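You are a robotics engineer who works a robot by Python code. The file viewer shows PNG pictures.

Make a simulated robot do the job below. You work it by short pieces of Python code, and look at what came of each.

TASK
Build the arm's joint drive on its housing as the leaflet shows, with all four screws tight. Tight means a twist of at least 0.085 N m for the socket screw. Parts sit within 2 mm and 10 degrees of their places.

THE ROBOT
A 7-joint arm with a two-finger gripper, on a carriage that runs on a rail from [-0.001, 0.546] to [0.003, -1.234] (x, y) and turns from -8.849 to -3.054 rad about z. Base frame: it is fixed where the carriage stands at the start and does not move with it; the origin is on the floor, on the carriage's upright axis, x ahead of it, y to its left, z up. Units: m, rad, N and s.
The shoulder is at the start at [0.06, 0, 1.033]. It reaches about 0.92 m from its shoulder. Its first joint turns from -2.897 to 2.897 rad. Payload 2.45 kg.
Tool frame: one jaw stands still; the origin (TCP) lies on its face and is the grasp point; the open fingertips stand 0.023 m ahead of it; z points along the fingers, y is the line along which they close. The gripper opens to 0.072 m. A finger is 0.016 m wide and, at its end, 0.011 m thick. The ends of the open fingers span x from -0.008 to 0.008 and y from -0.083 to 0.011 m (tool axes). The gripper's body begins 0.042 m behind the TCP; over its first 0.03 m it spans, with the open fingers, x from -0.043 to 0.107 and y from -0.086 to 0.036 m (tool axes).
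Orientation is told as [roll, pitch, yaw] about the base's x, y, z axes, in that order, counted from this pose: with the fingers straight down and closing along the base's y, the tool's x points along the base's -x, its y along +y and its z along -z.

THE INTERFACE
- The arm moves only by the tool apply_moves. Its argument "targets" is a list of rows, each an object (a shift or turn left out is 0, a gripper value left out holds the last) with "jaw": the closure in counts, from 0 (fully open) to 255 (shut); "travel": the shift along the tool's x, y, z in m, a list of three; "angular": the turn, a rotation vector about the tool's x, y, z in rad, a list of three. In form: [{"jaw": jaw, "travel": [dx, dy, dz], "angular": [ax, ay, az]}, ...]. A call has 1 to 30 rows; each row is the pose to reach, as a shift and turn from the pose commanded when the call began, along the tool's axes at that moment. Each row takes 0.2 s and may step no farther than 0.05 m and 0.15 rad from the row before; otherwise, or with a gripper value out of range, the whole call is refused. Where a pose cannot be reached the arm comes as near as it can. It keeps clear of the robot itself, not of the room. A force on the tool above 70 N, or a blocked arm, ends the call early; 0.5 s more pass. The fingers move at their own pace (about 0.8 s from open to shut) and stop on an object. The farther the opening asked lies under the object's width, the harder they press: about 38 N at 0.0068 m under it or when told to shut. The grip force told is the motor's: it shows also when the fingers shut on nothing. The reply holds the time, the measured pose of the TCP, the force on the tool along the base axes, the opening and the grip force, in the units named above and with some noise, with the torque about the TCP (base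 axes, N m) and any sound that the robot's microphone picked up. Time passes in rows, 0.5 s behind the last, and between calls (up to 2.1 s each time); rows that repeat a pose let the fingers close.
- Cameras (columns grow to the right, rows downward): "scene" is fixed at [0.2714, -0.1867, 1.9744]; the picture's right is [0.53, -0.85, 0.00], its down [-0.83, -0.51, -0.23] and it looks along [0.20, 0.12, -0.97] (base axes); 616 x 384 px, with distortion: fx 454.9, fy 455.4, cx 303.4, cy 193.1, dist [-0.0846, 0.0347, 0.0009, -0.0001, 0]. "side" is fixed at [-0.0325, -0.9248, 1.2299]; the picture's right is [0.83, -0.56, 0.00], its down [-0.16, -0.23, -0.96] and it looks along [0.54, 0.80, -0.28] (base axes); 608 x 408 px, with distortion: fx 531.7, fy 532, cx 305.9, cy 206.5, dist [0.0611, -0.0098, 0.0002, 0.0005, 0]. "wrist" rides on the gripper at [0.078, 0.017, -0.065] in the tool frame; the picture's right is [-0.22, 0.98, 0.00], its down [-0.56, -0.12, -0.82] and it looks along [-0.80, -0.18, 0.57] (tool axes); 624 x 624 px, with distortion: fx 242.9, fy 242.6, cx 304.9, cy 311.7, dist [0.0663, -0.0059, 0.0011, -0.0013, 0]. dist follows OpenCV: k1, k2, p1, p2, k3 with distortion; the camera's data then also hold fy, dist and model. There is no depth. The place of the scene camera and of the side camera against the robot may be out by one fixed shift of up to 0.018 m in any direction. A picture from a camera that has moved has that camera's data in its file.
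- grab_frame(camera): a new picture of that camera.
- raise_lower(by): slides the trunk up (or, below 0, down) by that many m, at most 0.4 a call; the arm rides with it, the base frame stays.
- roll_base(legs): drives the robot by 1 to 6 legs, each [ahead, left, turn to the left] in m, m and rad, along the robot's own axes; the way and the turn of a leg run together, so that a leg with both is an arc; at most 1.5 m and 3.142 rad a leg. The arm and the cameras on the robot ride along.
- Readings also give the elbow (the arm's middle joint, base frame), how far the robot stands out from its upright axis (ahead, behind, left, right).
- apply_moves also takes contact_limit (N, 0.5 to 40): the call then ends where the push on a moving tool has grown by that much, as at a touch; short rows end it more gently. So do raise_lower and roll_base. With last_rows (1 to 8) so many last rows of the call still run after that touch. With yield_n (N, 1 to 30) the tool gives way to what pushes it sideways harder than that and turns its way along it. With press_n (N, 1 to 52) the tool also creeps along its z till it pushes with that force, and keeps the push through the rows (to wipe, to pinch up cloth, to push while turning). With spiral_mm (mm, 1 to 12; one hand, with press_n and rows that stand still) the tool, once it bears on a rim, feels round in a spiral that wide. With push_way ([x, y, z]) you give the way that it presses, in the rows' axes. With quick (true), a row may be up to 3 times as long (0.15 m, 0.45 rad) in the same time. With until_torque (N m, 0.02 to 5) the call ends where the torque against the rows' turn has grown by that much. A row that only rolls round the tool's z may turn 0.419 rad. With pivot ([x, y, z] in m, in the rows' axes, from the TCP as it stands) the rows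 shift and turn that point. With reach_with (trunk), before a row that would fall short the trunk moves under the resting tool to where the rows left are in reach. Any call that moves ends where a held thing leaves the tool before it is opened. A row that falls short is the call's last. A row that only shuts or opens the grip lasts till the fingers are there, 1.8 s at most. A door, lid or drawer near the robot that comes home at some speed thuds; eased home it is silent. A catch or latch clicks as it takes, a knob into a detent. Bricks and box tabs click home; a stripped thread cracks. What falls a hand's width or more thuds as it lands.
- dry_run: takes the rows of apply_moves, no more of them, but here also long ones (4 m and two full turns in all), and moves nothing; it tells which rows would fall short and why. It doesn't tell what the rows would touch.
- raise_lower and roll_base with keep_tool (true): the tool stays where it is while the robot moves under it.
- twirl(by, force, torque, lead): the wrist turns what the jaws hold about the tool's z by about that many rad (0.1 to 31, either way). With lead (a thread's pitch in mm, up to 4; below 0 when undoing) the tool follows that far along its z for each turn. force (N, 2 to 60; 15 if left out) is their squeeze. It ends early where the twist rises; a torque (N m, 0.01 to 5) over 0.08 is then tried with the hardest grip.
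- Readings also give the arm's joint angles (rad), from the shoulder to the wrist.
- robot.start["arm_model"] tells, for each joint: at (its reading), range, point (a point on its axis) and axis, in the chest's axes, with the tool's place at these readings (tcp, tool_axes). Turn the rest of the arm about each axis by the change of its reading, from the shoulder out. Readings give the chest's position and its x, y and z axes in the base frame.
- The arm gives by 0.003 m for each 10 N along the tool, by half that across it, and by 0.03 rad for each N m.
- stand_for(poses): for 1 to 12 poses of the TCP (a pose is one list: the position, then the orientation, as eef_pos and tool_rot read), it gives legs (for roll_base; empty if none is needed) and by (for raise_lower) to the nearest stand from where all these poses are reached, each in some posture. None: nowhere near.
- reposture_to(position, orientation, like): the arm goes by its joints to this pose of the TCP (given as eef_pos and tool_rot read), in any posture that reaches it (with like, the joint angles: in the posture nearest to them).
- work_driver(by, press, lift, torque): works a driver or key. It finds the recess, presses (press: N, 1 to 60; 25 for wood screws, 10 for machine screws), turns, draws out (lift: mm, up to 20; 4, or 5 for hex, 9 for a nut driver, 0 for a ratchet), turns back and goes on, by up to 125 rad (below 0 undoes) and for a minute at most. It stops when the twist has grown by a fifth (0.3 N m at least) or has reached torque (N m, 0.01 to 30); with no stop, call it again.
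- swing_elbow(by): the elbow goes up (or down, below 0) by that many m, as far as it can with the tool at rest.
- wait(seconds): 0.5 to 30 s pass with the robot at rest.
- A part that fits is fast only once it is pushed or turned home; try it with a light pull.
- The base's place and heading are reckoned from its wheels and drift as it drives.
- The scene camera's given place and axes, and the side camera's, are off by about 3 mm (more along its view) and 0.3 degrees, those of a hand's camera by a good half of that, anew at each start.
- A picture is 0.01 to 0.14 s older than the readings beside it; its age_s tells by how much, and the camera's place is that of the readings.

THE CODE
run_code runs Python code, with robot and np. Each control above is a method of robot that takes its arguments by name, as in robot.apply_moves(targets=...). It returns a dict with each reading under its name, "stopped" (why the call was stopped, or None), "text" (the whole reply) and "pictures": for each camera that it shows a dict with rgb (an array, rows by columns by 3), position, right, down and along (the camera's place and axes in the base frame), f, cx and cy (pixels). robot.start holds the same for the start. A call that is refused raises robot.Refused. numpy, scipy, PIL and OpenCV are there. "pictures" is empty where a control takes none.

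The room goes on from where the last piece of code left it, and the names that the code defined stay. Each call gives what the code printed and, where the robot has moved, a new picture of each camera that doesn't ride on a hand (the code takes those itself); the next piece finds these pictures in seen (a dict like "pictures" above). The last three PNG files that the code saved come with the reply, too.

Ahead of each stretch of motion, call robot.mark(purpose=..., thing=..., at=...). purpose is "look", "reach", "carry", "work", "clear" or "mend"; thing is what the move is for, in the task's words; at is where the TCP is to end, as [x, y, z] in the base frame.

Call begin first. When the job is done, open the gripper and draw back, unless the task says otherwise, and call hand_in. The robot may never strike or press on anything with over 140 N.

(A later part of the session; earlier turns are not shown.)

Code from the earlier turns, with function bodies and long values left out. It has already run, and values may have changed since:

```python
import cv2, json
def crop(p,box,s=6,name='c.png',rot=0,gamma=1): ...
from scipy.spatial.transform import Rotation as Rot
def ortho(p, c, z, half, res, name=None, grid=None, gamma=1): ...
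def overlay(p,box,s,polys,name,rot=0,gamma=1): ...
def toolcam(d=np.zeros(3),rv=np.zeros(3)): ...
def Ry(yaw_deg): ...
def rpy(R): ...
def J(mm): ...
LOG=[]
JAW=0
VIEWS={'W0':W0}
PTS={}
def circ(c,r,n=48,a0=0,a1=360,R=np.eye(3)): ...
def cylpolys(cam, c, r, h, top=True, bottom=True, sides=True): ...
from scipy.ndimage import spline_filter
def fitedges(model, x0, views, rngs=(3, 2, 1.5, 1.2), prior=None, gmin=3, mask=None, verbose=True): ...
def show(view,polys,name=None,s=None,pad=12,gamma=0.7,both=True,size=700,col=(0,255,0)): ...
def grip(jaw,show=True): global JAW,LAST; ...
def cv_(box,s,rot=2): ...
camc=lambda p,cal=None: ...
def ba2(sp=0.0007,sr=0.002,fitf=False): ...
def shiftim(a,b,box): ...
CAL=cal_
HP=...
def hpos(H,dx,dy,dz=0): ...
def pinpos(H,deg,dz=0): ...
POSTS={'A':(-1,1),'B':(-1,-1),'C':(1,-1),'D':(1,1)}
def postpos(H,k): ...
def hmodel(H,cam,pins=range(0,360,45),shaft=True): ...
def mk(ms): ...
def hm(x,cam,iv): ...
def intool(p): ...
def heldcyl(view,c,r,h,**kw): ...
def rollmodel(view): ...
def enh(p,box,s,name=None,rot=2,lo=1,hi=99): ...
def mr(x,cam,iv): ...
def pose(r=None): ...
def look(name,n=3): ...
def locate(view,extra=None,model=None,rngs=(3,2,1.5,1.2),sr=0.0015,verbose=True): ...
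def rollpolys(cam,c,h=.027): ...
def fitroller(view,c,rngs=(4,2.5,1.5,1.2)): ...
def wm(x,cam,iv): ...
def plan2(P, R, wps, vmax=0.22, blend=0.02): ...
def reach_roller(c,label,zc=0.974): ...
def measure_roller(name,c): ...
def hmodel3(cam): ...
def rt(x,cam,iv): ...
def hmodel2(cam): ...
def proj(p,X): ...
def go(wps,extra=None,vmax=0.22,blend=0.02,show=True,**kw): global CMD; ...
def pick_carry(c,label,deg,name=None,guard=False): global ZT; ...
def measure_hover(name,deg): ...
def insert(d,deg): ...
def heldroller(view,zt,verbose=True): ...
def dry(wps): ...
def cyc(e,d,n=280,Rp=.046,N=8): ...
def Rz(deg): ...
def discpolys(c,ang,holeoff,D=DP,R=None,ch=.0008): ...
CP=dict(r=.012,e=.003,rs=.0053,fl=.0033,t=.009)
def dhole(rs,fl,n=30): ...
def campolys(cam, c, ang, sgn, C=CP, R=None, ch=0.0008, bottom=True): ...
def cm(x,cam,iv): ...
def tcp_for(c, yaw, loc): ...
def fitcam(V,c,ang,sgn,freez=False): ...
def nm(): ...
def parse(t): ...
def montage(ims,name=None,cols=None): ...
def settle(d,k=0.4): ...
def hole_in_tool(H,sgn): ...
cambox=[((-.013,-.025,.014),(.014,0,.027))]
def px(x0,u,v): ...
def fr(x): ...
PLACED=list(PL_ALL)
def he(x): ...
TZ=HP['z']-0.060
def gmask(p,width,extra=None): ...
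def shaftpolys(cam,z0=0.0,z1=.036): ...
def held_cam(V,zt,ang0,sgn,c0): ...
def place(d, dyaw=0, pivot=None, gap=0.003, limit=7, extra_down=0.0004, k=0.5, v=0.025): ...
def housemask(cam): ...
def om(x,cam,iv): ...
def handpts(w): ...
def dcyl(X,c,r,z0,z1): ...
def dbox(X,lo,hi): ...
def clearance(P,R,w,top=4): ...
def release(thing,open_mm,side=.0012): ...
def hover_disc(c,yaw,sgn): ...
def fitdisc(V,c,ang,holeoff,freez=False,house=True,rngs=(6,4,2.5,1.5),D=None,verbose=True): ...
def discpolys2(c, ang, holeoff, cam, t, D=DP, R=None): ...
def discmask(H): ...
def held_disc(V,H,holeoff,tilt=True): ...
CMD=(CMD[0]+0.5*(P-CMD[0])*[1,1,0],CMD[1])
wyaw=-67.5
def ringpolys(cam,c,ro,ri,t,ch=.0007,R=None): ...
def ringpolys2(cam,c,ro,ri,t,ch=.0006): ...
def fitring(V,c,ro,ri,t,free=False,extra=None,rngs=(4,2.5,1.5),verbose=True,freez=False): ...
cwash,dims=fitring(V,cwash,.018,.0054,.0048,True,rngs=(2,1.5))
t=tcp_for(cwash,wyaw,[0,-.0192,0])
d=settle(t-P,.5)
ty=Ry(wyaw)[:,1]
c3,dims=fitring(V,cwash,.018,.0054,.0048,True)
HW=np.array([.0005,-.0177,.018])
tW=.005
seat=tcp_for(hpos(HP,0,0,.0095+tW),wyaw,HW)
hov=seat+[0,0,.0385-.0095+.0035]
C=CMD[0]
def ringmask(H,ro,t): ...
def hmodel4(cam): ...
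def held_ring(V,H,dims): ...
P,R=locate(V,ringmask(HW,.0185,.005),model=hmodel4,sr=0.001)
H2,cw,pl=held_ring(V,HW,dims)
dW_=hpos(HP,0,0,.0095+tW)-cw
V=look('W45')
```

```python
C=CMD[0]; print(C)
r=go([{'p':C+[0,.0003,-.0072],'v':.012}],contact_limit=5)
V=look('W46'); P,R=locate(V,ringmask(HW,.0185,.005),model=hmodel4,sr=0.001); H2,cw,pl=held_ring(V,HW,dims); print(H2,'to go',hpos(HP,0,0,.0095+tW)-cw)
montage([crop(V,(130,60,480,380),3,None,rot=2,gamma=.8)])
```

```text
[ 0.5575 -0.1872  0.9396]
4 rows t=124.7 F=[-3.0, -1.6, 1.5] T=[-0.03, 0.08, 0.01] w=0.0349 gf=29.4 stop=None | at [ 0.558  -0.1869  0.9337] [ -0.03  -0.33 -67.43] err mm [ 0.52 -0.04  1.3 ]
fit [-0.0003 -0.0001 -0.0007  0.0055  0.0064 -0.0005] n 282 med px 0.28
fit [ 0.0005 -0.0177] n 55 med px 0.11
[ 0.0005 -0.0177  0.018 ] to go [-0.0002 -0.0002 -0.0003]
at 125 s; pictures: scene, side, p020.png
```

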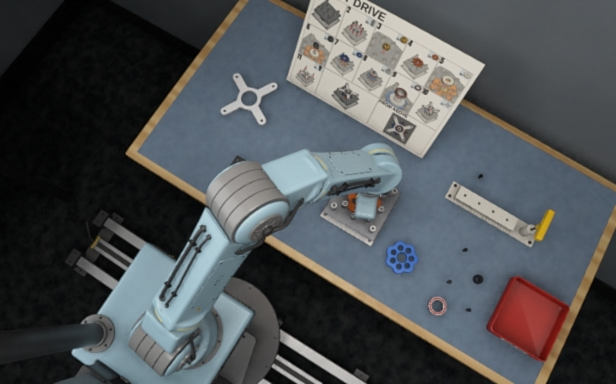

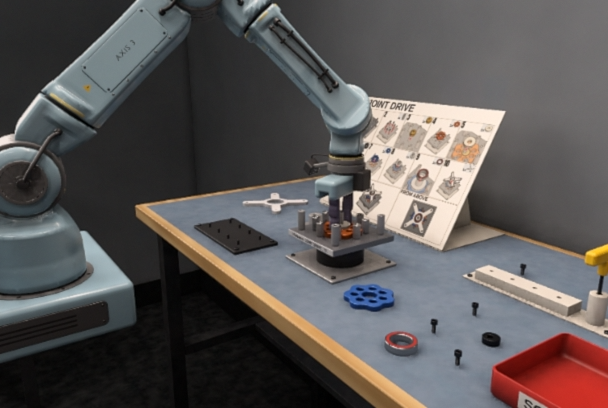

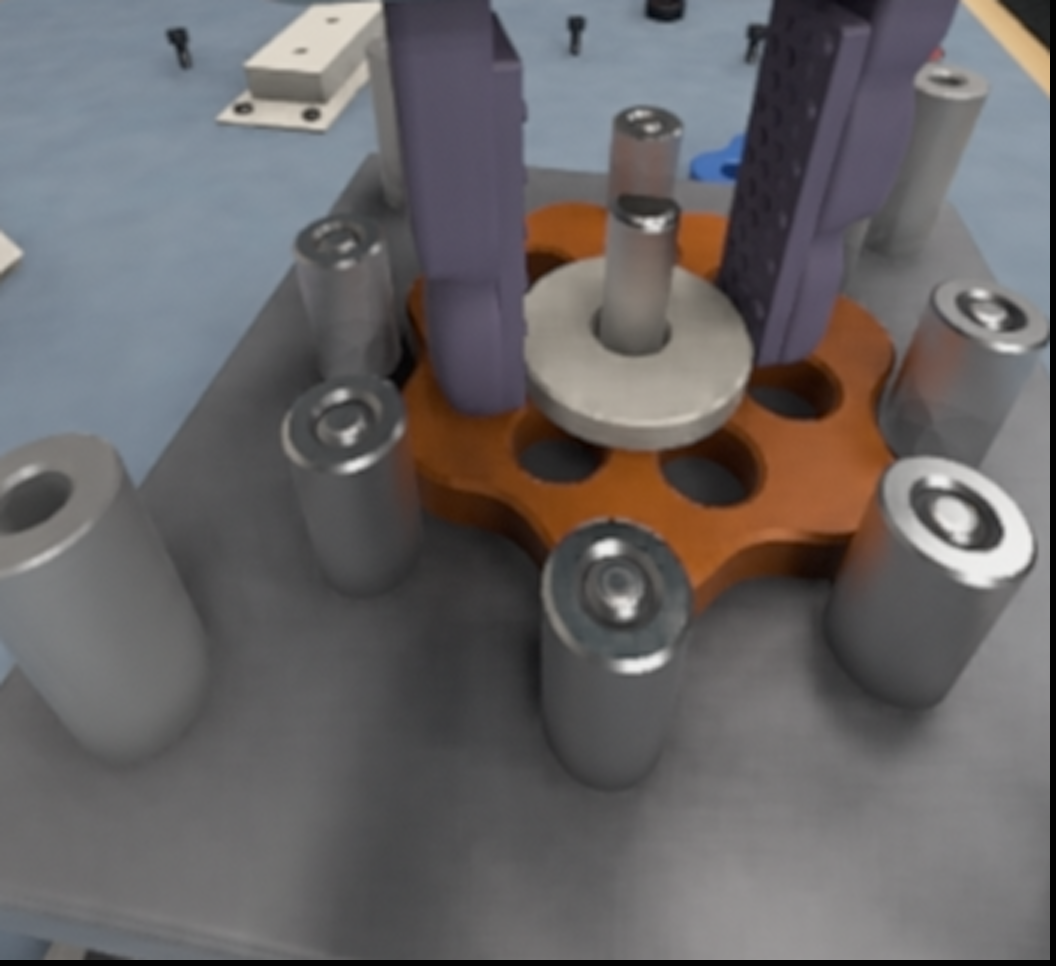

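```python
black=np.r_[PTS['black'][:2],TZ+.0095]; byaw=-100
g=tcp_for(black,byaw,[0,-.014,.0148]); h=g+[0,0,.018]
P1=release('white washer',43,side=.0008)
r=go([{'p':P1+[0,0,.002],'v':.02,'b':.0005},{'p':[P1[0],P1[1],.98],'v':.12}])
robot.mark(purpose='reach',thing='black cam',at=g.round(4).tolist())
def roll(dy):
    global LAST,CMD
    P,R=pose(); e=CMD[0]-P
    r=robot.roll_base(legs=[[-0.0022*dy*0+0.0,dy,0.0]]); LAST=r; LOG.append(r['text'])
    P2,R2=pose(); CMD=(P2+0.5*e,CMD[1]); print(r['stopped'],r['robot x, y, heading'],r['chest position'],P2,rpy(R2))
roll(-0.15)
C=CMD[0]
r=go([{'p':[h[0],h[1],.975],'R':Ry(byaw),'b':.05,'jaw':J(34)},{'p':h+[0,0,.025],'b':.003},{'p':h,'v':.06}],extra=[J(34)])
V=look('W47',6)
montage([ortho(camc(V),black[:2],black[2],0.018,0.00005,gamma=0.45,grid=.005),crop(V,(0,0,624,400),1,None,rot=2,gamma=.8)])
```

```text
4 rows t=126.4 F=[-0.1, -0.8, -0.5] T=[0.04, -0.02, 0.0] w=0.0429 gf=0.1 stop=None | at [ 0.5579 -0.1857  0.9806] [ -0.1   -0.17 -67.43] err mm [-0.3   0.8   0.59]
None [0.0024, -0.1519, 0.004] [0.0008, -0.1487, 1.0329] [ 0.5583 -0.3349  0.9802] [ -0.0349  -0.0786 -67.3471]
12 rows t=130.6 F=[0.3, 0.7, -0.8] T=[0.0, -0.01, 0.0] w=0.0339 gf=0.0 stop=None | at [ 0.5491 -0.5371  0.8844] [  -0.     -0.39 -100.06] err mm [0.86 0.02 1.86]
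at 131 s; pictures: scene, side, p021.png
```

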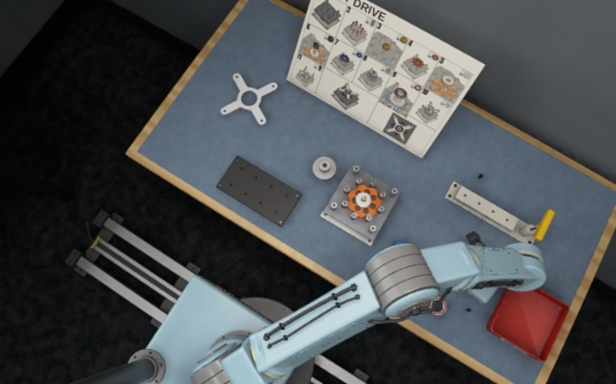

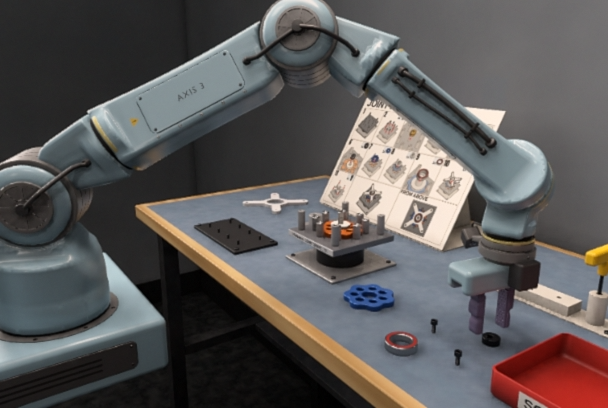

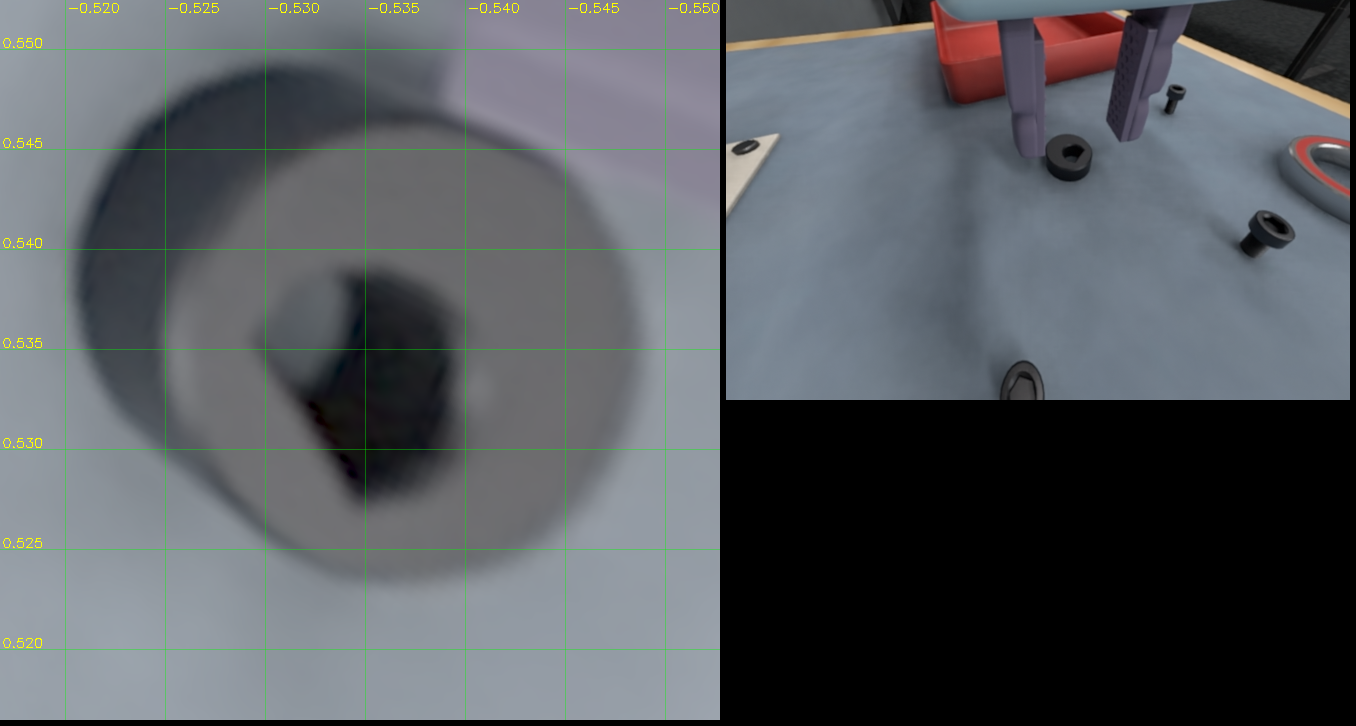

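```python
def bright(V,g=0.5):
    V['_pf']=np.stack([spline_filter(255*(np.clip(V['rgb'][...,c].astype(float),0,255)/255)**g) for c in range(3)],-1); return V
bright(V); CP['t']=.0095
c2,a2=fitcam(V,np.array([0.5348,-0.5368,black[2]]),124.5,-1); P,R=pose(); print(R.T@(c2-P))
a=show(V,campolys(camc(V),c2,a2,-1),size=450,gamma=.5)
assert abs(a2-124.5)<6 and np.linalg.norm(c2[:2]-[0.5348,-0.5368])<.0012
t=tcp_for(c2,byaw,[0,-.0128,0]); t[2]=TZ+.0242
d=settle(t-P,.5); C=CMD[0]; ty=Ry(byaw)[:,1]
r=go([{'p':C+d+ty*.0007+[0,0,.010],'v':.025,'b':.002},{'p':C+d,'v':.025}],extra=[JAW,J(16)],contact_limit=6)
V=bright(look('W48',6)); P,R=pose(); c3,a3=fitcam(V,np.r_[(P+R@[0,-.0115,0])[:2],black[2]],a2,-1); print(c3,a3,'in tool',R.T@(c3-P))
montage([a,show(V,campolys(camc(V),c3,a3,-1),size=450,gamma=.5)])
```

```text
fit [  0.5347  -0.5374 121.6549] n 79 med px 0.16
[-0.0026 -0.0141  0.0347]
7 rows t=133.2 F=[-1.2, 0.8, -0.4] T=[-0.02, 0.02, -0.03] w=0.0229 gf=37.2 stop=None | at [ 0.5462 -0.5382  0.8645] [  -0.06   -0.17 -100.07] err mm [-0.75  1.52  1.89]
fit [  0.5345  -0.5362 125.8596] n 62 med px 0.18
[ 0.5345 -0.5362  0.8497] 125.85959719328538 in tool [-0.0001 -0.0118  0.0147]
at 133 s; pictures: scene, side, p022.png
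```

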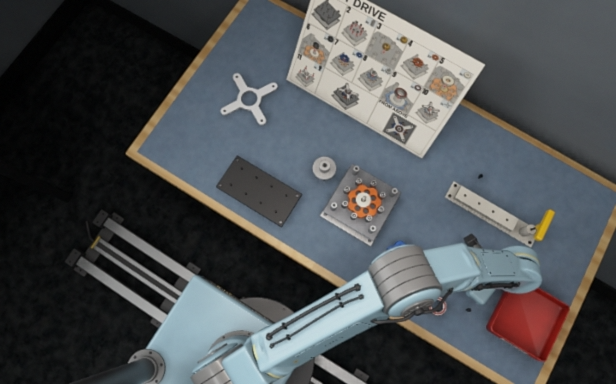

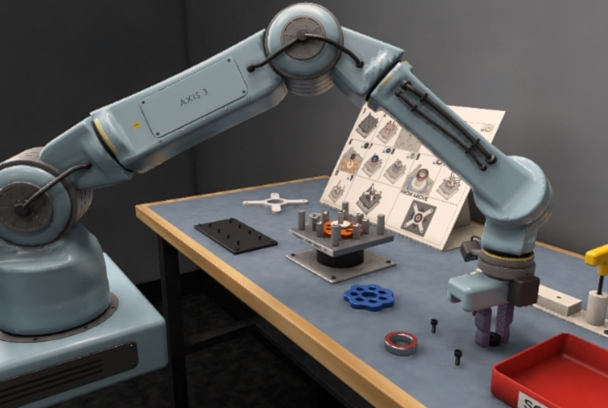

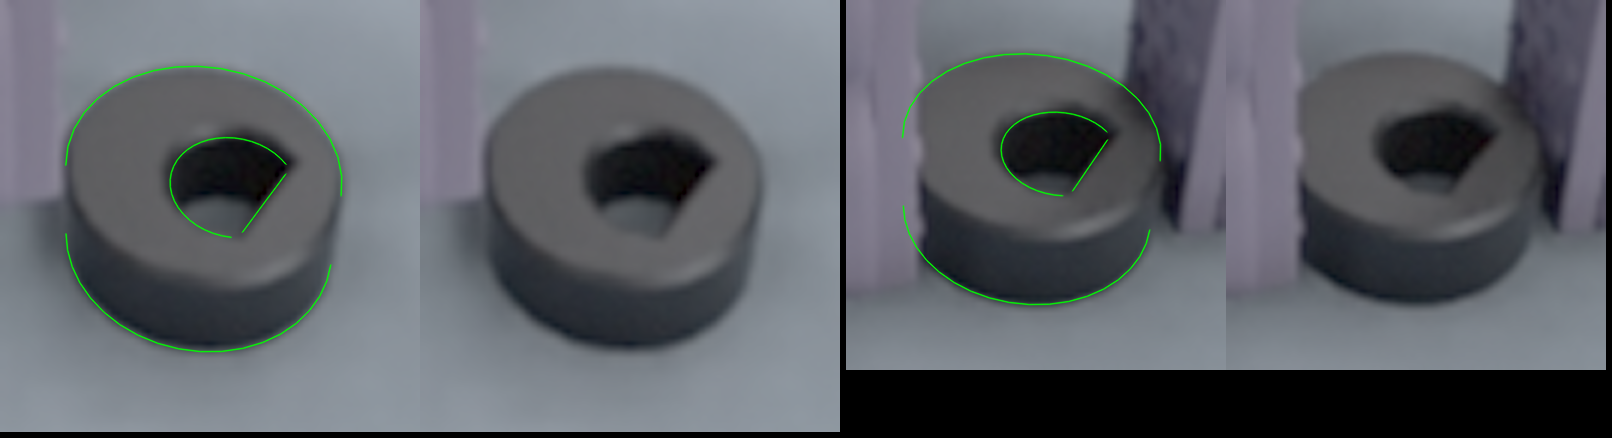

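```python
def campolys(cam,c,ang,sgn,C=CP,R=None,ch=.0008,bottom=True):
    Rm=Rz(ang) if R is None else R@Rz(ang); c=np.array(c); up=Rm[:,2]
    h=c-sgn*C['e']*Rm[:,0]; k=C.get('k',0.0)   # k: how far up the chamfer the visible edge lies
    out=[h-up*ch*(1-k)+p@Rm.T for p in dhole(C['rs']+k*ch,C['fl']+k*ch)]
    out+=cylpolys(cam,c-up*ch*.4,C['r']-ch*.4,C['t']-ch*.8,top='far',bottom=bottom,sides=False)
    return out
CP['k']=0.7
for k_ in ('W47','W48'): print(fitcam(VIEWS[k_],c2 if k_=='W47' else c3,124.5,-1))
o1=ortho(camc(V),c3[:2],c3[2],0.014,0.00005,gamma=0.45,grid=.005)
P,R=pose(); HELD=dict(c=R.T@(c3-P),ang=124.3-rpy(R)[2])
yaw=HP['yaw']+270-HELD['ang']; print(yaw)
seat=tcp_for(hpos(HP,0,0,.0145+CP['t']),yaw,hole_in_tool(HELD,-1)); hov=seat+[0,0,.0385-.0145+.004]
robot.mark(purpose='carry',thing='black cam',at=seat.round(4).tolist())
C=CMD[0]
r=go([{'p':C+[0,0,.03],'b':.01},{'p':[C[0],C[1]+.08,.99],'R':Ry(-65),'b':.05},{'p':hov+[0,0,.022],'R':Ry(yaw-3),'b':.012},{'p':hov,'R':Ry(yaw),'v':.04}],extra=[JAW])
V=bright(look('W49',6),.75)
P,R=locate(V,cambox,model=hmodel4,sr=0.003,rngs=(8,5,3,2,1.5))
H,hole,ang,pl=held_cam(V,HELD['c'][2],HELD['ang'],-1,HELD['c']); print(H,ang,'to go',hpos(HP,0,0,.0145)-hole)
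montage([o1,overlay(camc(V),(60,20,560,360),3,[(p,(0,255,0)) for p in hmodel4(camc(V))+shaftpolys(camc(V),.0145,.03)]+[(p,(255,0,0)) for p in pl],None,rot=2,gamma=.6)])
```

```text
fit [  0.5348  -0.5375 123.8095] n 77 med px 0.15
(array([ 0.5348, -0.5375,  0.8497]), np.float64(123.80950384511664))
fit [  0.5346  -0.5365 125.9424] n 55 med px 0.29
(array([ 0.5346, -0.5365,  0.8497]), np.float64(125.94241327178669))
45.808612504675324
26 rows t=138.5 F=[0.7, 0.4, -0.2] T=[0.01, 0.01, 0.0] w=0.0229 gf=37.2 stop=None | at [ 0.5313 -0.181   0.9684] [-0.4   0.   45.81] err mm [-1.07  1.32  1.44]
fit [-0.0004  0.0006 -0.0004  0.0006 -0.0097  0.0018] n 305 med px 0.45
fit [  0.0001  -0.0121 215.242 ] n 53 med px 0.24
{'c': array([ 0.0001, -0.0121,  0.0147]), 'ang': np.float64(215.24199299765445)} 261.15138926943206 to go [ 0.0015 -0.0016 -0.0292]
at 139 s; pictures: scene, side, p023.png
```

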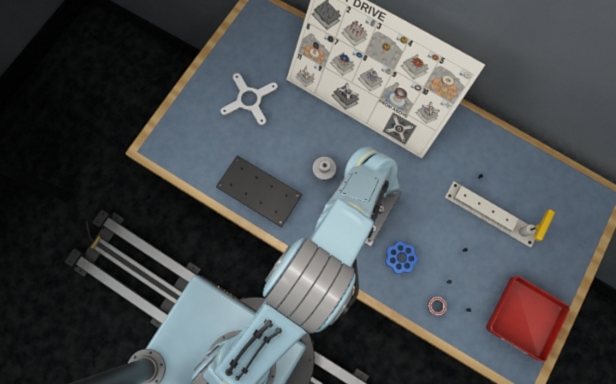

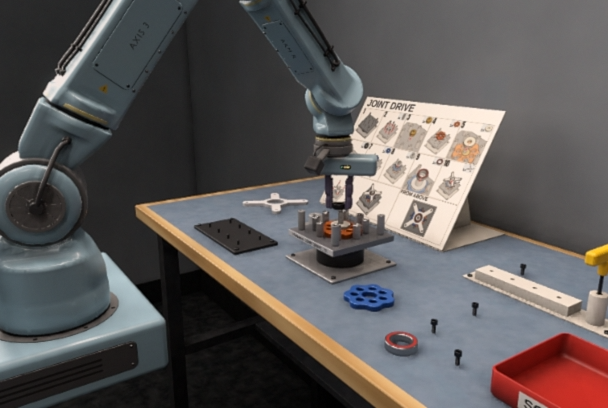

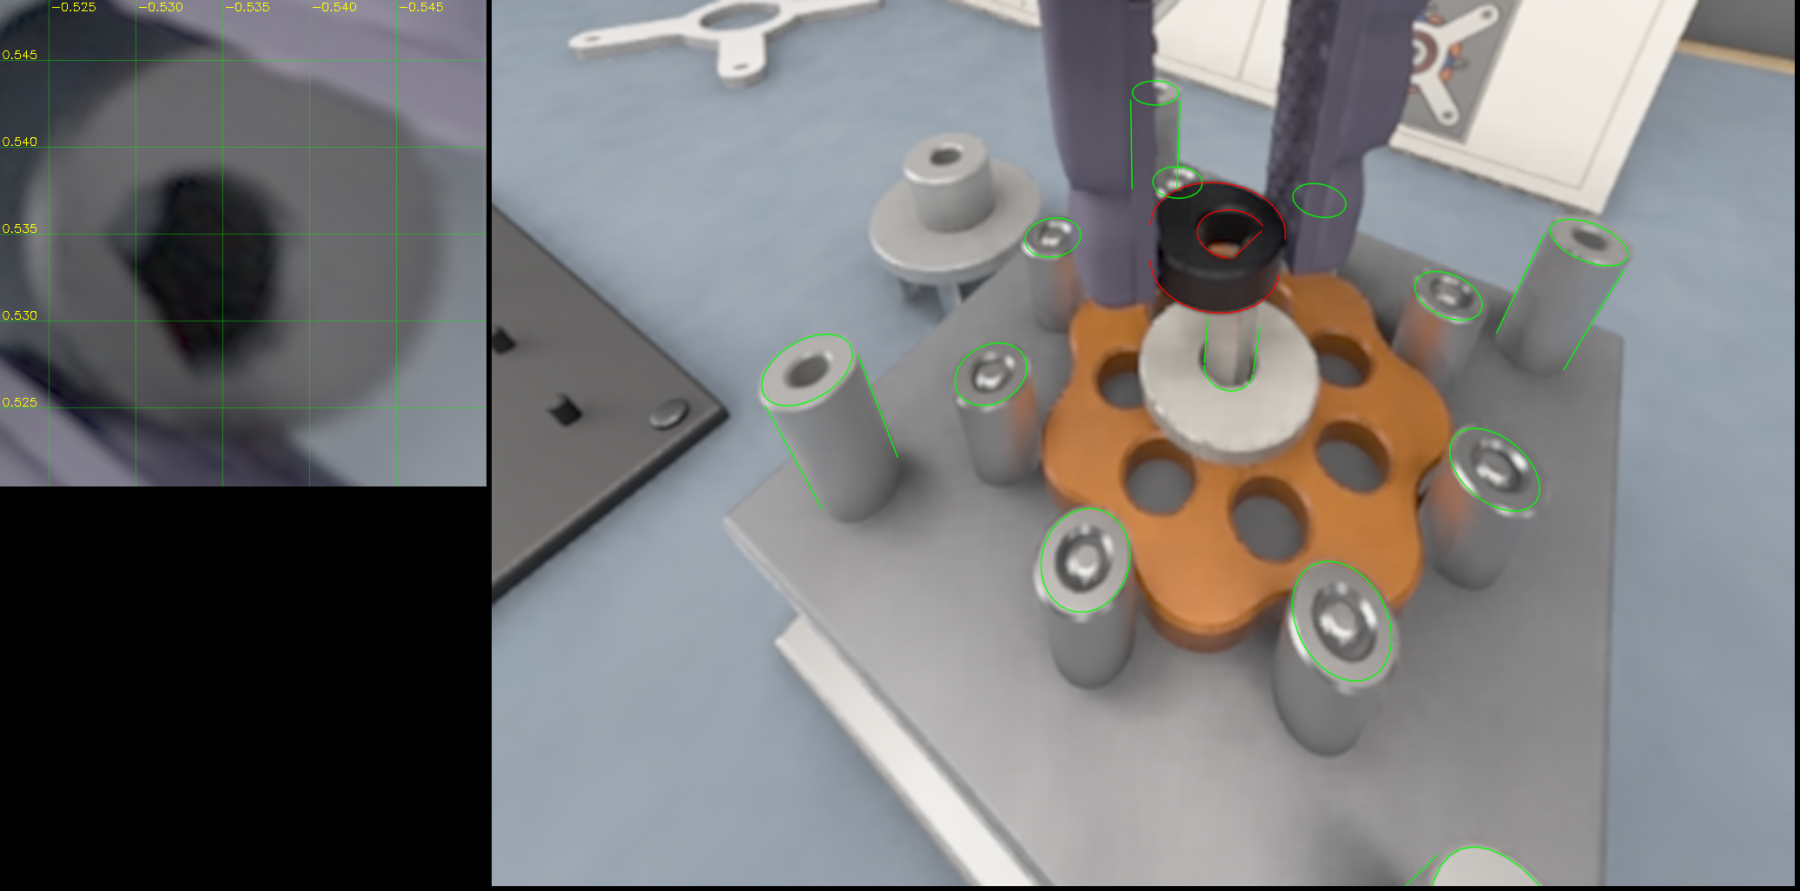

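```python
V=VIEWS['W49']
for sr in (0.003,0.0003):
    P,R=locate(V,cambox,model=hmodel4,sr=sr,rngs=(4,3,2,1.5))
    hole=P+R@(hole_in_tool(HELD,-1)+[0,0,CP['t']]); print('to go',hpos(HP,0,0,.0145)-hole)
def toolortho(V,c,half,res,gamma=.45):
    q=toolcam(CAL[:3],CAL[3:6]); q['rgb']=V['rgb']
    F=np.diag([-1.,1,-1]); q['position']=F@q['position']
    for k in('right','down','along'): q[k]=F@q[k]
    return ortho(q,(-c[0],c[1]),-c[2],half,res,gamma=gamma)
ims=[]
for k_ in ('W48','W49'):
    im=toolortho(VIEWS[k_],HELD['c'],.014,.00004); ims.append(im.copy())
    for pl in campolys(dict(position=np.array([-1,0,1.])),[0,0,0],HELD['ang'],-1,bottom=False)[:2]+[circ([0,0,0],.0117)]:
        cv2.polylines(im,[np.round(np.stack([350-pl[:,1]/.00004,350-pl[:,0]/.00004],1)).astype(np.int32)],False,(0,255,0),1)
    ims.append(im)
montage(ims,cols=2)
```

```text
fit [-0.      0.0005 -0.0008  0.0026 -0.0015  0.0018] n 308 med px 0.39
to go [ 0.0009 -0.0018 -0.0287]
fit [ 0.      0.0007 -0.001   0.0001  0.      0.0012] n 311 med px 0.39
to go [ 0.0009 -0.0019 -0.0285]
at 139 s; pictures: p024.png
```

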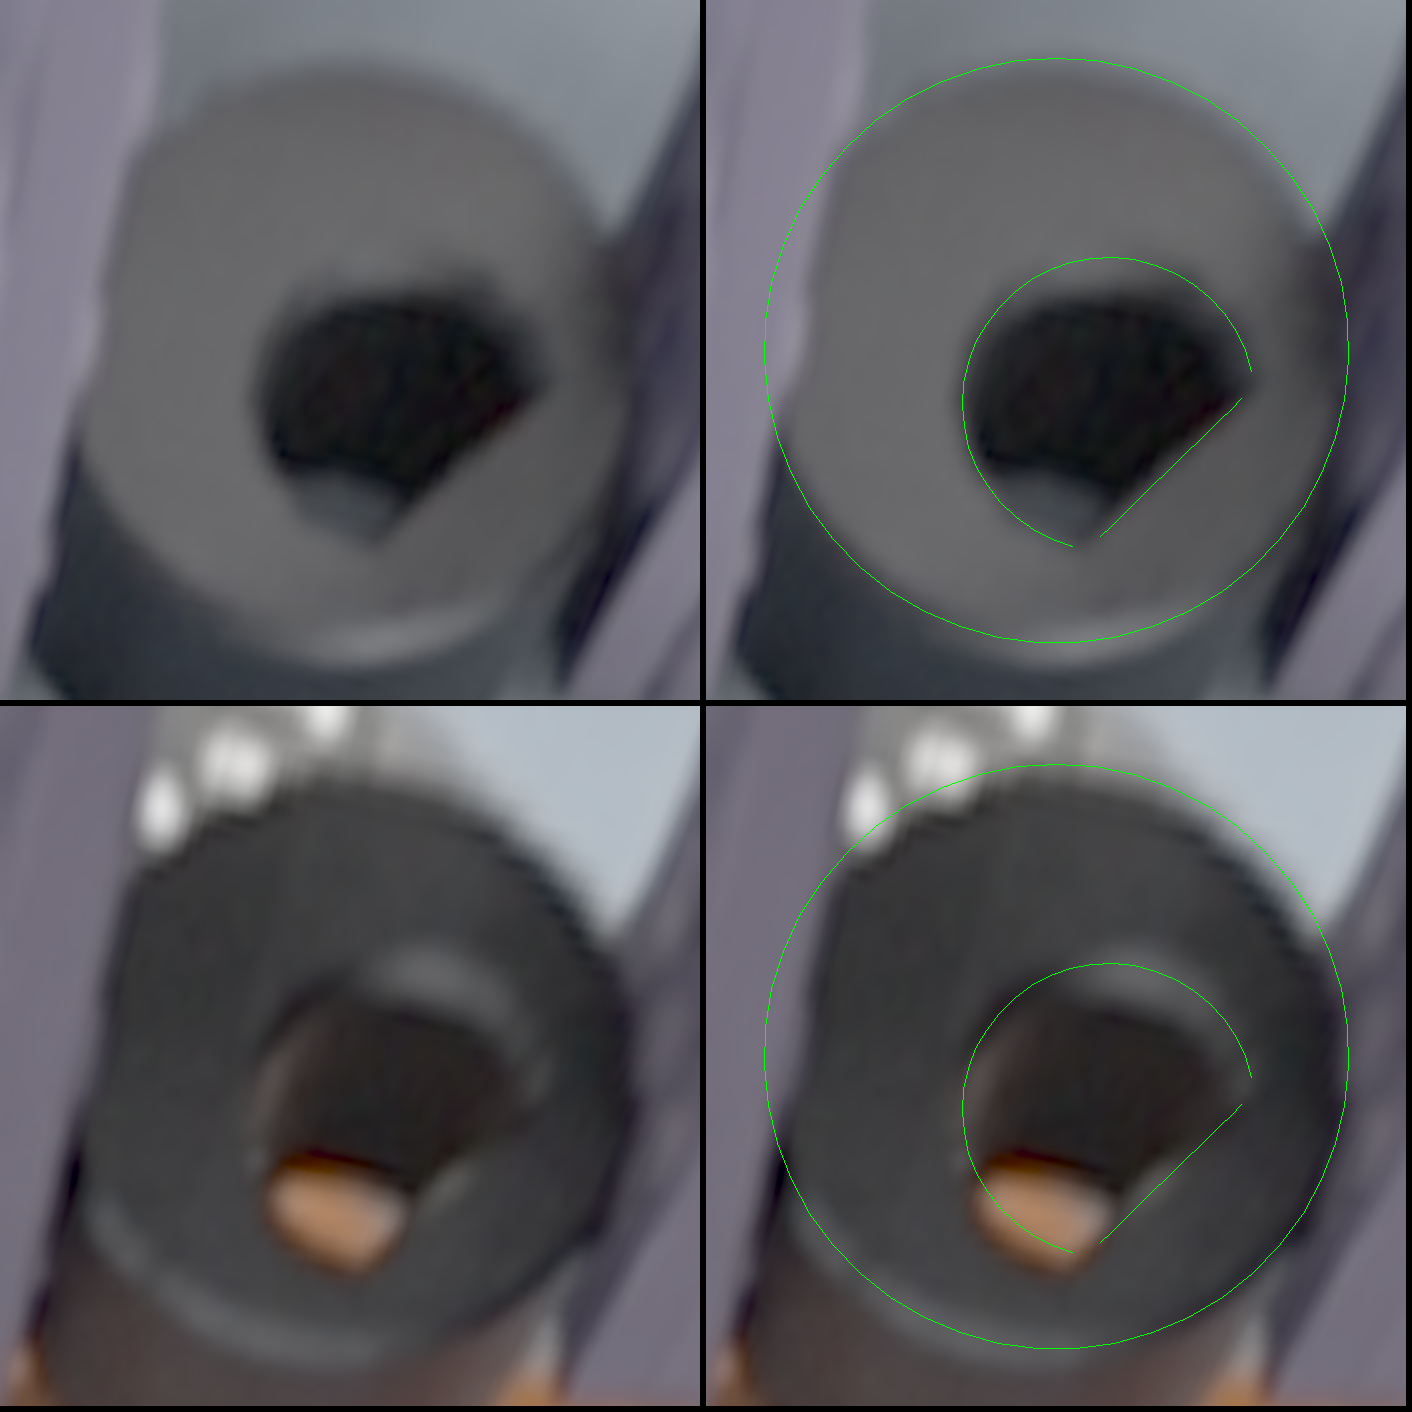

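```python
r=place([.0011,-.0016,-.0288],0,None,gap=.004,limit=7,extra_down=0.0003,k=.4)
V=bright(look('W50'),.75); P,R=locate(V,cambox,model=hmodel4,sr=0.0005)
hole=P+R@(hole_in_tool(HELD,-1)+[0,0,CP['t']]); print('to go',hpos(HP,0,0,.0145)-hole)
montage([crop(V,(130,60,480,380),3,None,rot=2,gamma=.6)])
```

```text
9 rows t=141.2 F=[2.2, -1.5, 1.0] T=[-0.01, -0.03, 0.01] w=0.0229 gf=37.1 stop=stopped in row 9: the force on the tool changed by as much as was asked; the commanded pose now lies on the row's line, as far along as the tool got | at [ 0.5323 -0.1818  0.9401] [-0.61 -0.13 45.85] err mm [-0.51  1.27  2.21]
went down mm 28.3 of 28.8
fit [ 0.0005 -0.     -0.0006  0.0002 -0.0019  0.0011] n 302 med px 0.28
to go [-0.0007 -0.0003 -0.0007]
at 141 s; pictures: scene, side, p025.png
```

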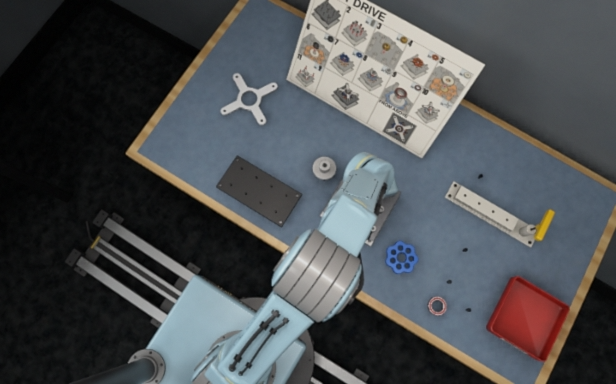

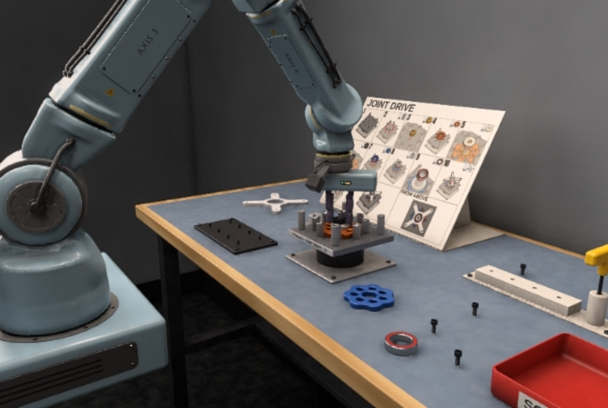

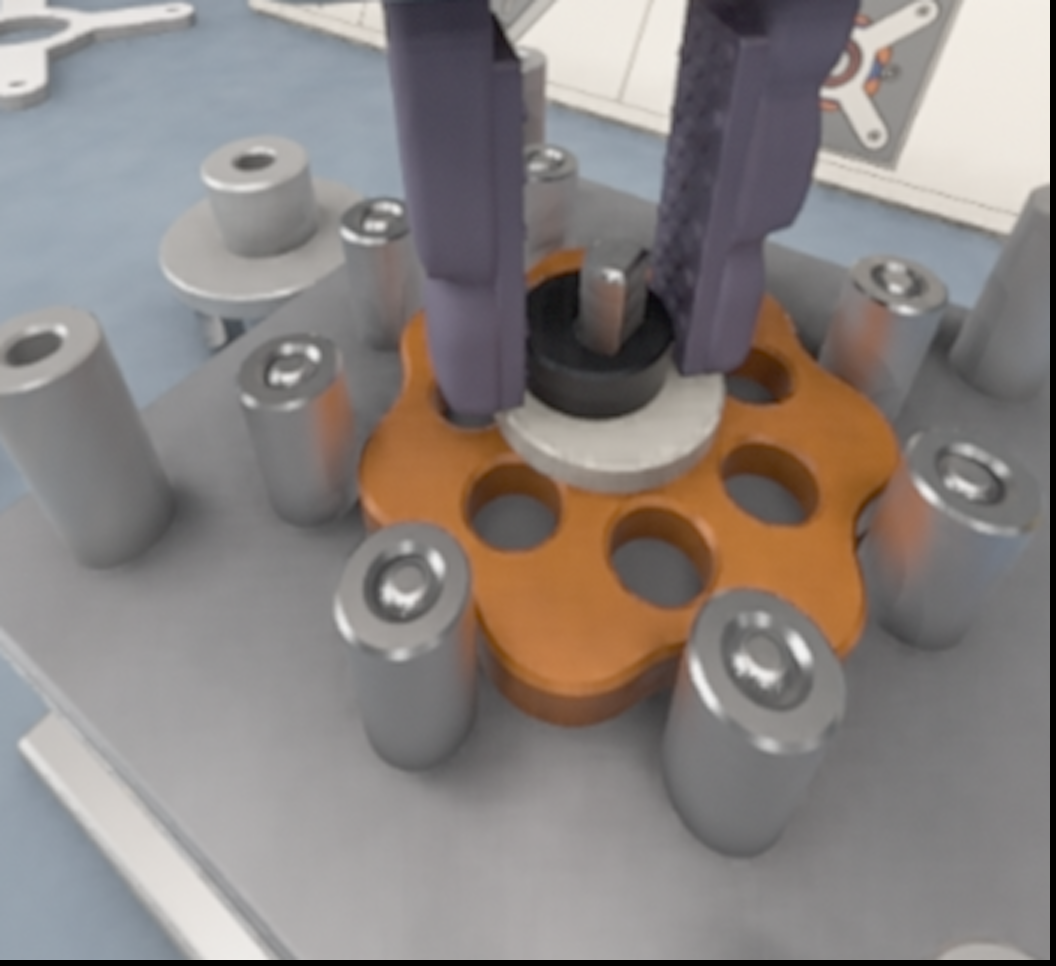

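```python
P,R=pose(); CMD=(CMD[0]+0.5*(P-CMD[0])*[1,1,0],Rot.from_rotvec(np.radians([-.28,-.2,0])).as_matrix()@Ry(45.81))
blue=np.array([0.4835-.0015,-0.3476+.0011,TZ+.009]); blyaw=89.1-2*360/7
for off in (.0195,.033): print(clearance(tcp_for(blue,blyaw,[off,-.036,.0152]),Ry(blyaw),.072))
h=hover_disc(blue,blyaw,1)
P1=release('black cam',31,side=.0008)
robot.mark(purpose='reach',thing='blue disc',at=tcp_for(blue,blyaw,[.0195,-.036,.0152]).round(4).tolist())
r=go([{'p':P1+[0,0,.002],'v':.03,'b':.0005},{'p':[P1[0],P1[1],.978],'b':.008},{'p':[h[0],h[1],.978],'R':Ry(blyaw+3),'b':.02,'jaw':0},{'p':h+[0,0,.04],'R':Ry(blyaw),'b':.003},{'p':h,'v':.06}],extra=[0])
V=look('W51'); P,R=pose()
for fz in (True,False):
    cb,ab=fitdisc(V,blue,blyaw,0,fz); print(R.T@(cb-P),ab-rpy(R)[2])
montage([show(V,discpolys(cb,ab,0),both=False,size=1100,pad=30),crop(V,(0,0,624,400),1,None,rot=2,gamma=.8)])
```

```text
[('plate', 'body', 11.8), ('postB', 'body', 21.4), ('foot', 'fix', 33.6), ('roller270', 'body', 39.0)]
[('plate', 'body', 14.7), ('postB', 'cam', 25.9), ('foot', 'fix', 36.8), ('roller270', 'body', 39.0)]
17 rows t=145.5 F=[-0.5, -0.7, -0.3] T=[0.05, -0.02, -0.02] w=0.0719 gf=0.0 stop=None | at [ 0.5214 -0.3165  0.8757] [  0.05   0.19 -13.51] err mm [-1.17  2.86 -1.58]
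fit [  0.481   -0.3461   0.8502 -14.4937] n 489 med px 0.24
[ 0.0323 -0.0382  0.0256] -0.9805957661559326
fit [  0.481   -0.3467   0.8492 -14.4443] n 485 med px 0.72
[ 0.0322 -0.0389  0.0265] -0.9311855344494706
at 145 s; pictures: scene, side, p026.png
```

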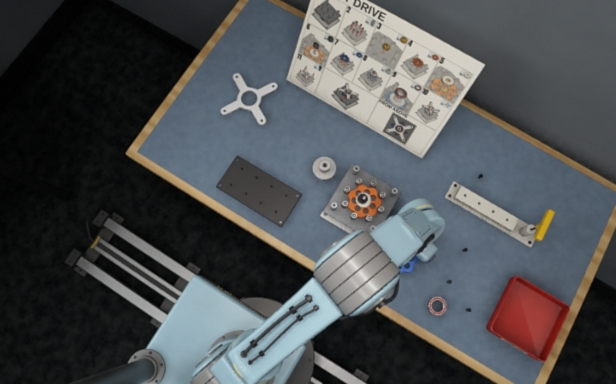

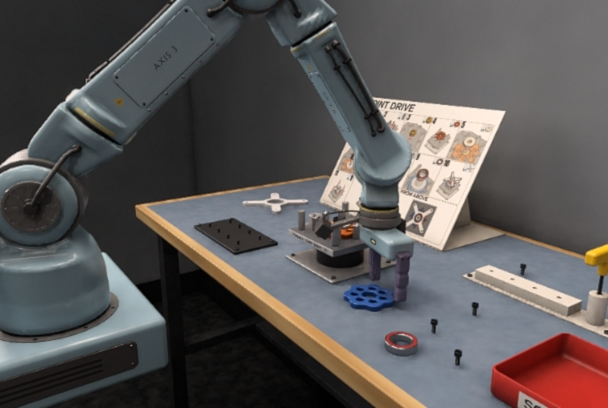

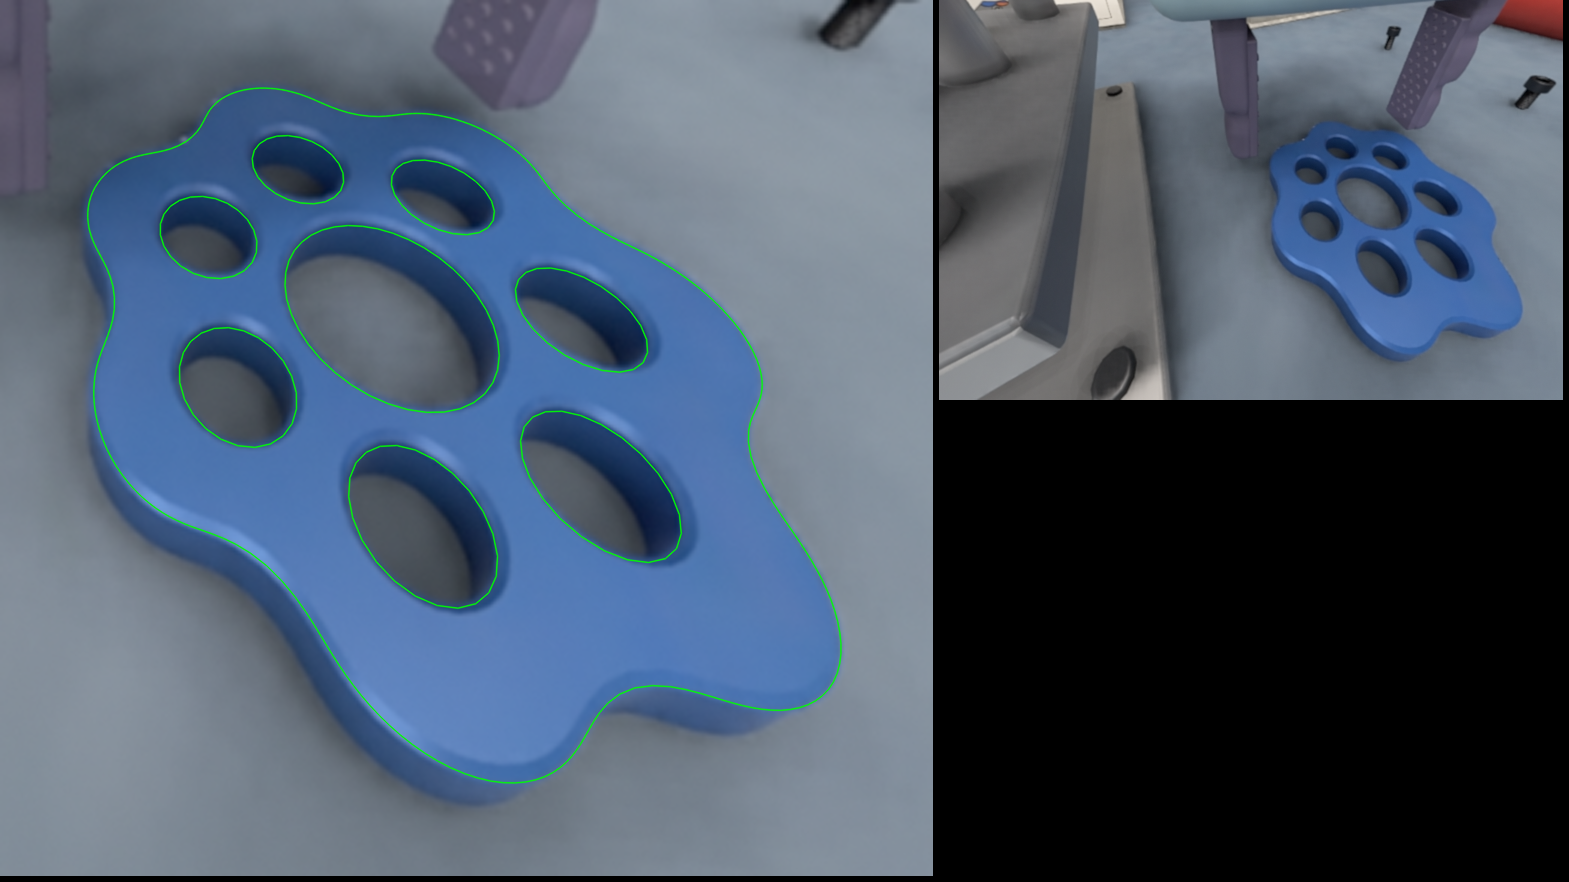

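```python
P,R=pose(); cb=P+R@[.0323,-.0384,.0258]; blyaw=rpy(R)[2]-0.95
t=tcp_for(cb,blyaw,[.0305,-.036,0]); t[2]=.8642
d=settle(t-P,.7); C=CMD[0]; Rn=Rz(-0.95)@CMD[1]
r=go([{'p':C+d*[1,1,0]+[0,0,-.003],'R':Rn,'v':.015,'b':.001},{'p':C+d,'v':.02}],contact_limit=5)
V=look('W52'); P,R=pose(); cb2,ab=fitdisc(V,cb,blyaw,0,True); print(R.T@(cb2-P),ab-rpy(R)[2])
```

```text
4 rows t=146.8 F=[0.0, -0.3, -0.6] T=[0.02, 0.01, 0.02] w=0.0719 gf=0.0 stop=None | at [ 0.519  -0.3193  0.8654] [  0.01   0.2  -14.57] err mm [-1.36  1.77 -0.36]
fit [  0.481   -0.3463   0.85   -14.3683] n 464 med px 0.29
[ 0.0299 -0.0358  0.0155] 0.19851448446542186
at 147 s; pictures: scene, side
```

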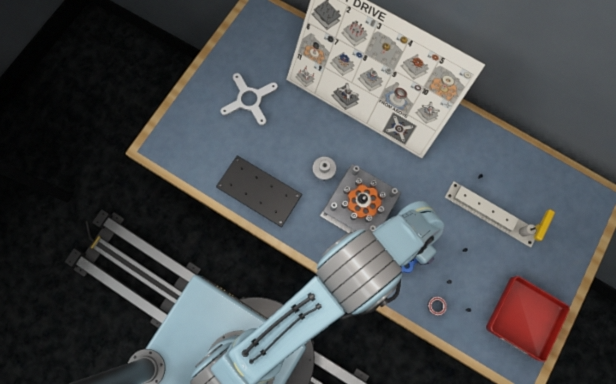

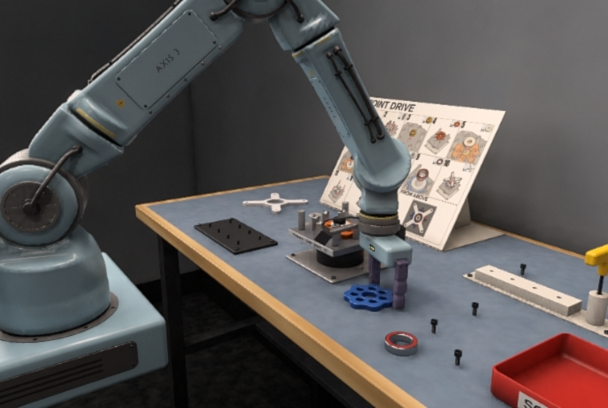

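```python
P,R=pose(); C=CMD[0]
r=go([{'p':C+R[:,0]*.0105+[0,0,-.0008],'v':.02}],extra=[0],contact_limit=5)
V=look('W53'); P,R=pose(); cb3,ab=fitdisc(V,cb2,ab,0,True); loc=R.T@(cb3-P); print(loc,ab-rpy(R)[2])
if abs(loc[0]-.0195)<.0011 and not r['stopped']:
    grip(J(63))
    V=look('W54'); P,R=pose(); cb3,ab=fitdisc(V,cb3,ab,0,True); print(R.T@(cb3-P),ab-rpy(R)[2])
montage([show(V,discpolys(cb3,ab,0),both=False,size=1100,pad=30)])
```

```text
4 rows t=147.7 F=[-0.7, -1.2, -0.9] T=[0.0, -0.01, -0.03] w=0.0719 gf=0.1 stop=None | at [ 0.5088 -0.3159  0.8647] [  0.03   0.11 -14.68] err mm [-1.37  2.45 -0.3 ]
fit [  0.4814  -0.3463   0.8503 -14.4687] n 445 med px 0.29
[ 0.0187 -0.0363  0.0144] 0.20937964330006054
grip t=148.8 F=[0.5, 0.1, -0.4] T=[0.04, -0.02, 0.0] w=0.0684 gf=29.5 stop=None
fit [  0.4813  -0.3451   0.8505 -13.6924] n 436 med px 0.27
[ 0.0192 -0.0346  0.0142] 0.9284170417761075
at 149 s; pictures: scene, side, p027.png
```

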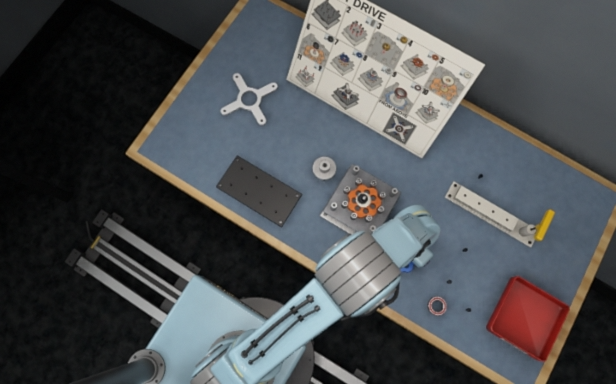

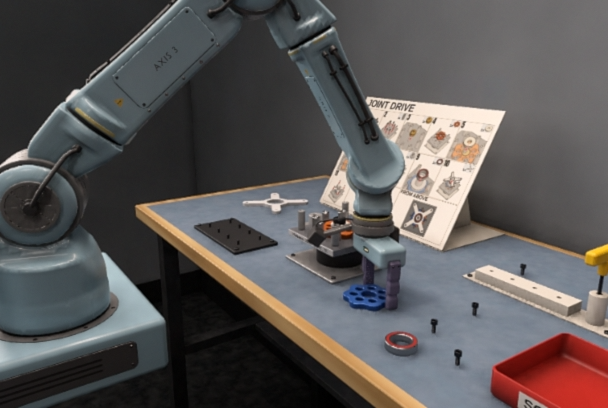

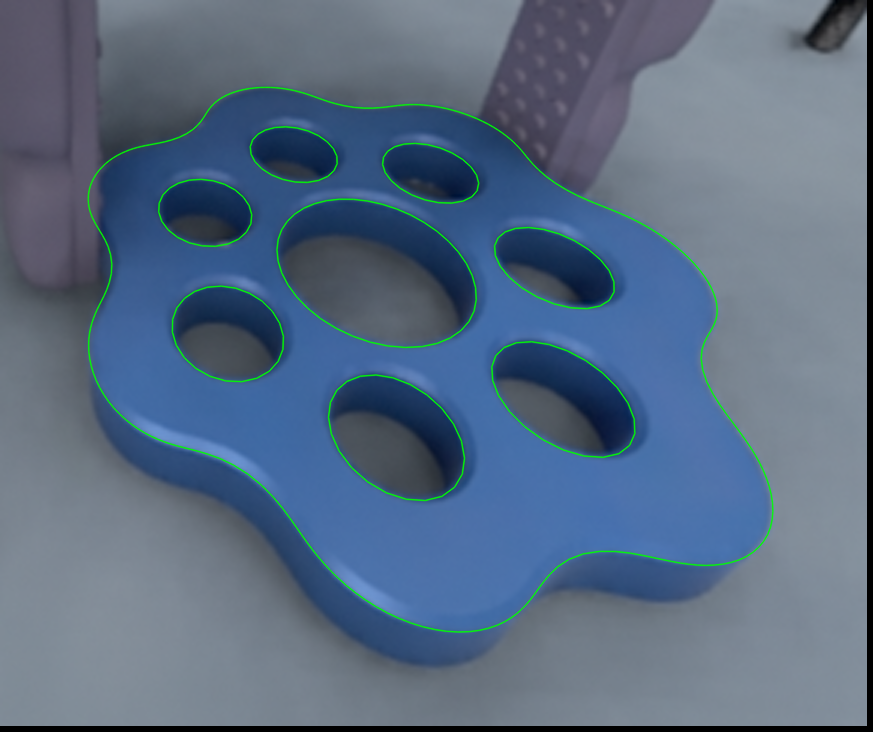

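```python
HD=dict(c=np.array([.0192,-.0346,.0143]),ang=0.93); tD=.0095; zB=.015+tD
yaw=HP['yaw']-90-HD['ang']; print(yaw)
seat=tcp_for(hpos(HP,0,.003,zB),yaw,HD['c']); hov=seat+[0,0,.012+.0045]
print(clearance(seat,Ry(yaw),.0705))
robot.mark(purpose='carry',thing='blue disc',at=seat.round(4).tolist())
P,R=pose(); CMD=(CMD[0]+np.array([-.0008,.0016,0]),CMD[1]); C=CMD[0]
r=go([{'p':C+[0,0,.01],'v':.05,'b':.003},{'p':[C[0],C[1],.985],'b':.02},{'p':[hov[0],hov[1],.985],'R':Ry(yaw),'b':.008},{'p':hov,'v':.04}],extra=[JAW],vmax=.17)
V=look('W55')
P,R=locate(V,discmask(HD),model=hmodel4,sr=0.001)
held_disc(V,HD,0)
H2,cw,aw,pl=held_disc(V,HD,0,False); dB=hpos(HP,0,.003,zB)-cw; aB=HP['yaw']-90-aw; print('to go',dB,aB)
montage([overlay(camc(V),(20,20,560,400),3,[(p,(0,255,0)) for p in hmodel4(camc(V))]+[(p,(255,255,0)) for p in pl],None,rot=2,gamma=.8)])
```

```text
-90.75319060121751
[('roller180', 'mov', 0.5), ('roller315', 'fix', 0.9), ('roller0', 'fix', 2.0), ('roller225', 'mov', 2.7)]
21 rows t=153.2 F=[-1.1, 0.2, -1.3] T=[-0.02, -0.02, 0.02] w=0.0684 gf=29.9 stop=None | at [ 0.5755 -0.2107  0.9551] [  0.19   0.19 -90.25] err mm [ 0.28 -0.59 -0.4 ]
fit [ 0.0007 -0.0004 -0.0009 -0.0007  0.0031  0.0018] n 121 med px 0.25
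fit [ 0.0192 -0.0347  0.9583 -0.0004 -0.005 ] n 426 med px 0.28
fit [ 0.0192 -0.0347  0.9716 -0.     -0.    ] n 424 med px 0.31
to go [-0.0007  0.0014 -0.0152] -0.641766158312393
at 153 s; pictures: scene, side, p028.png
```

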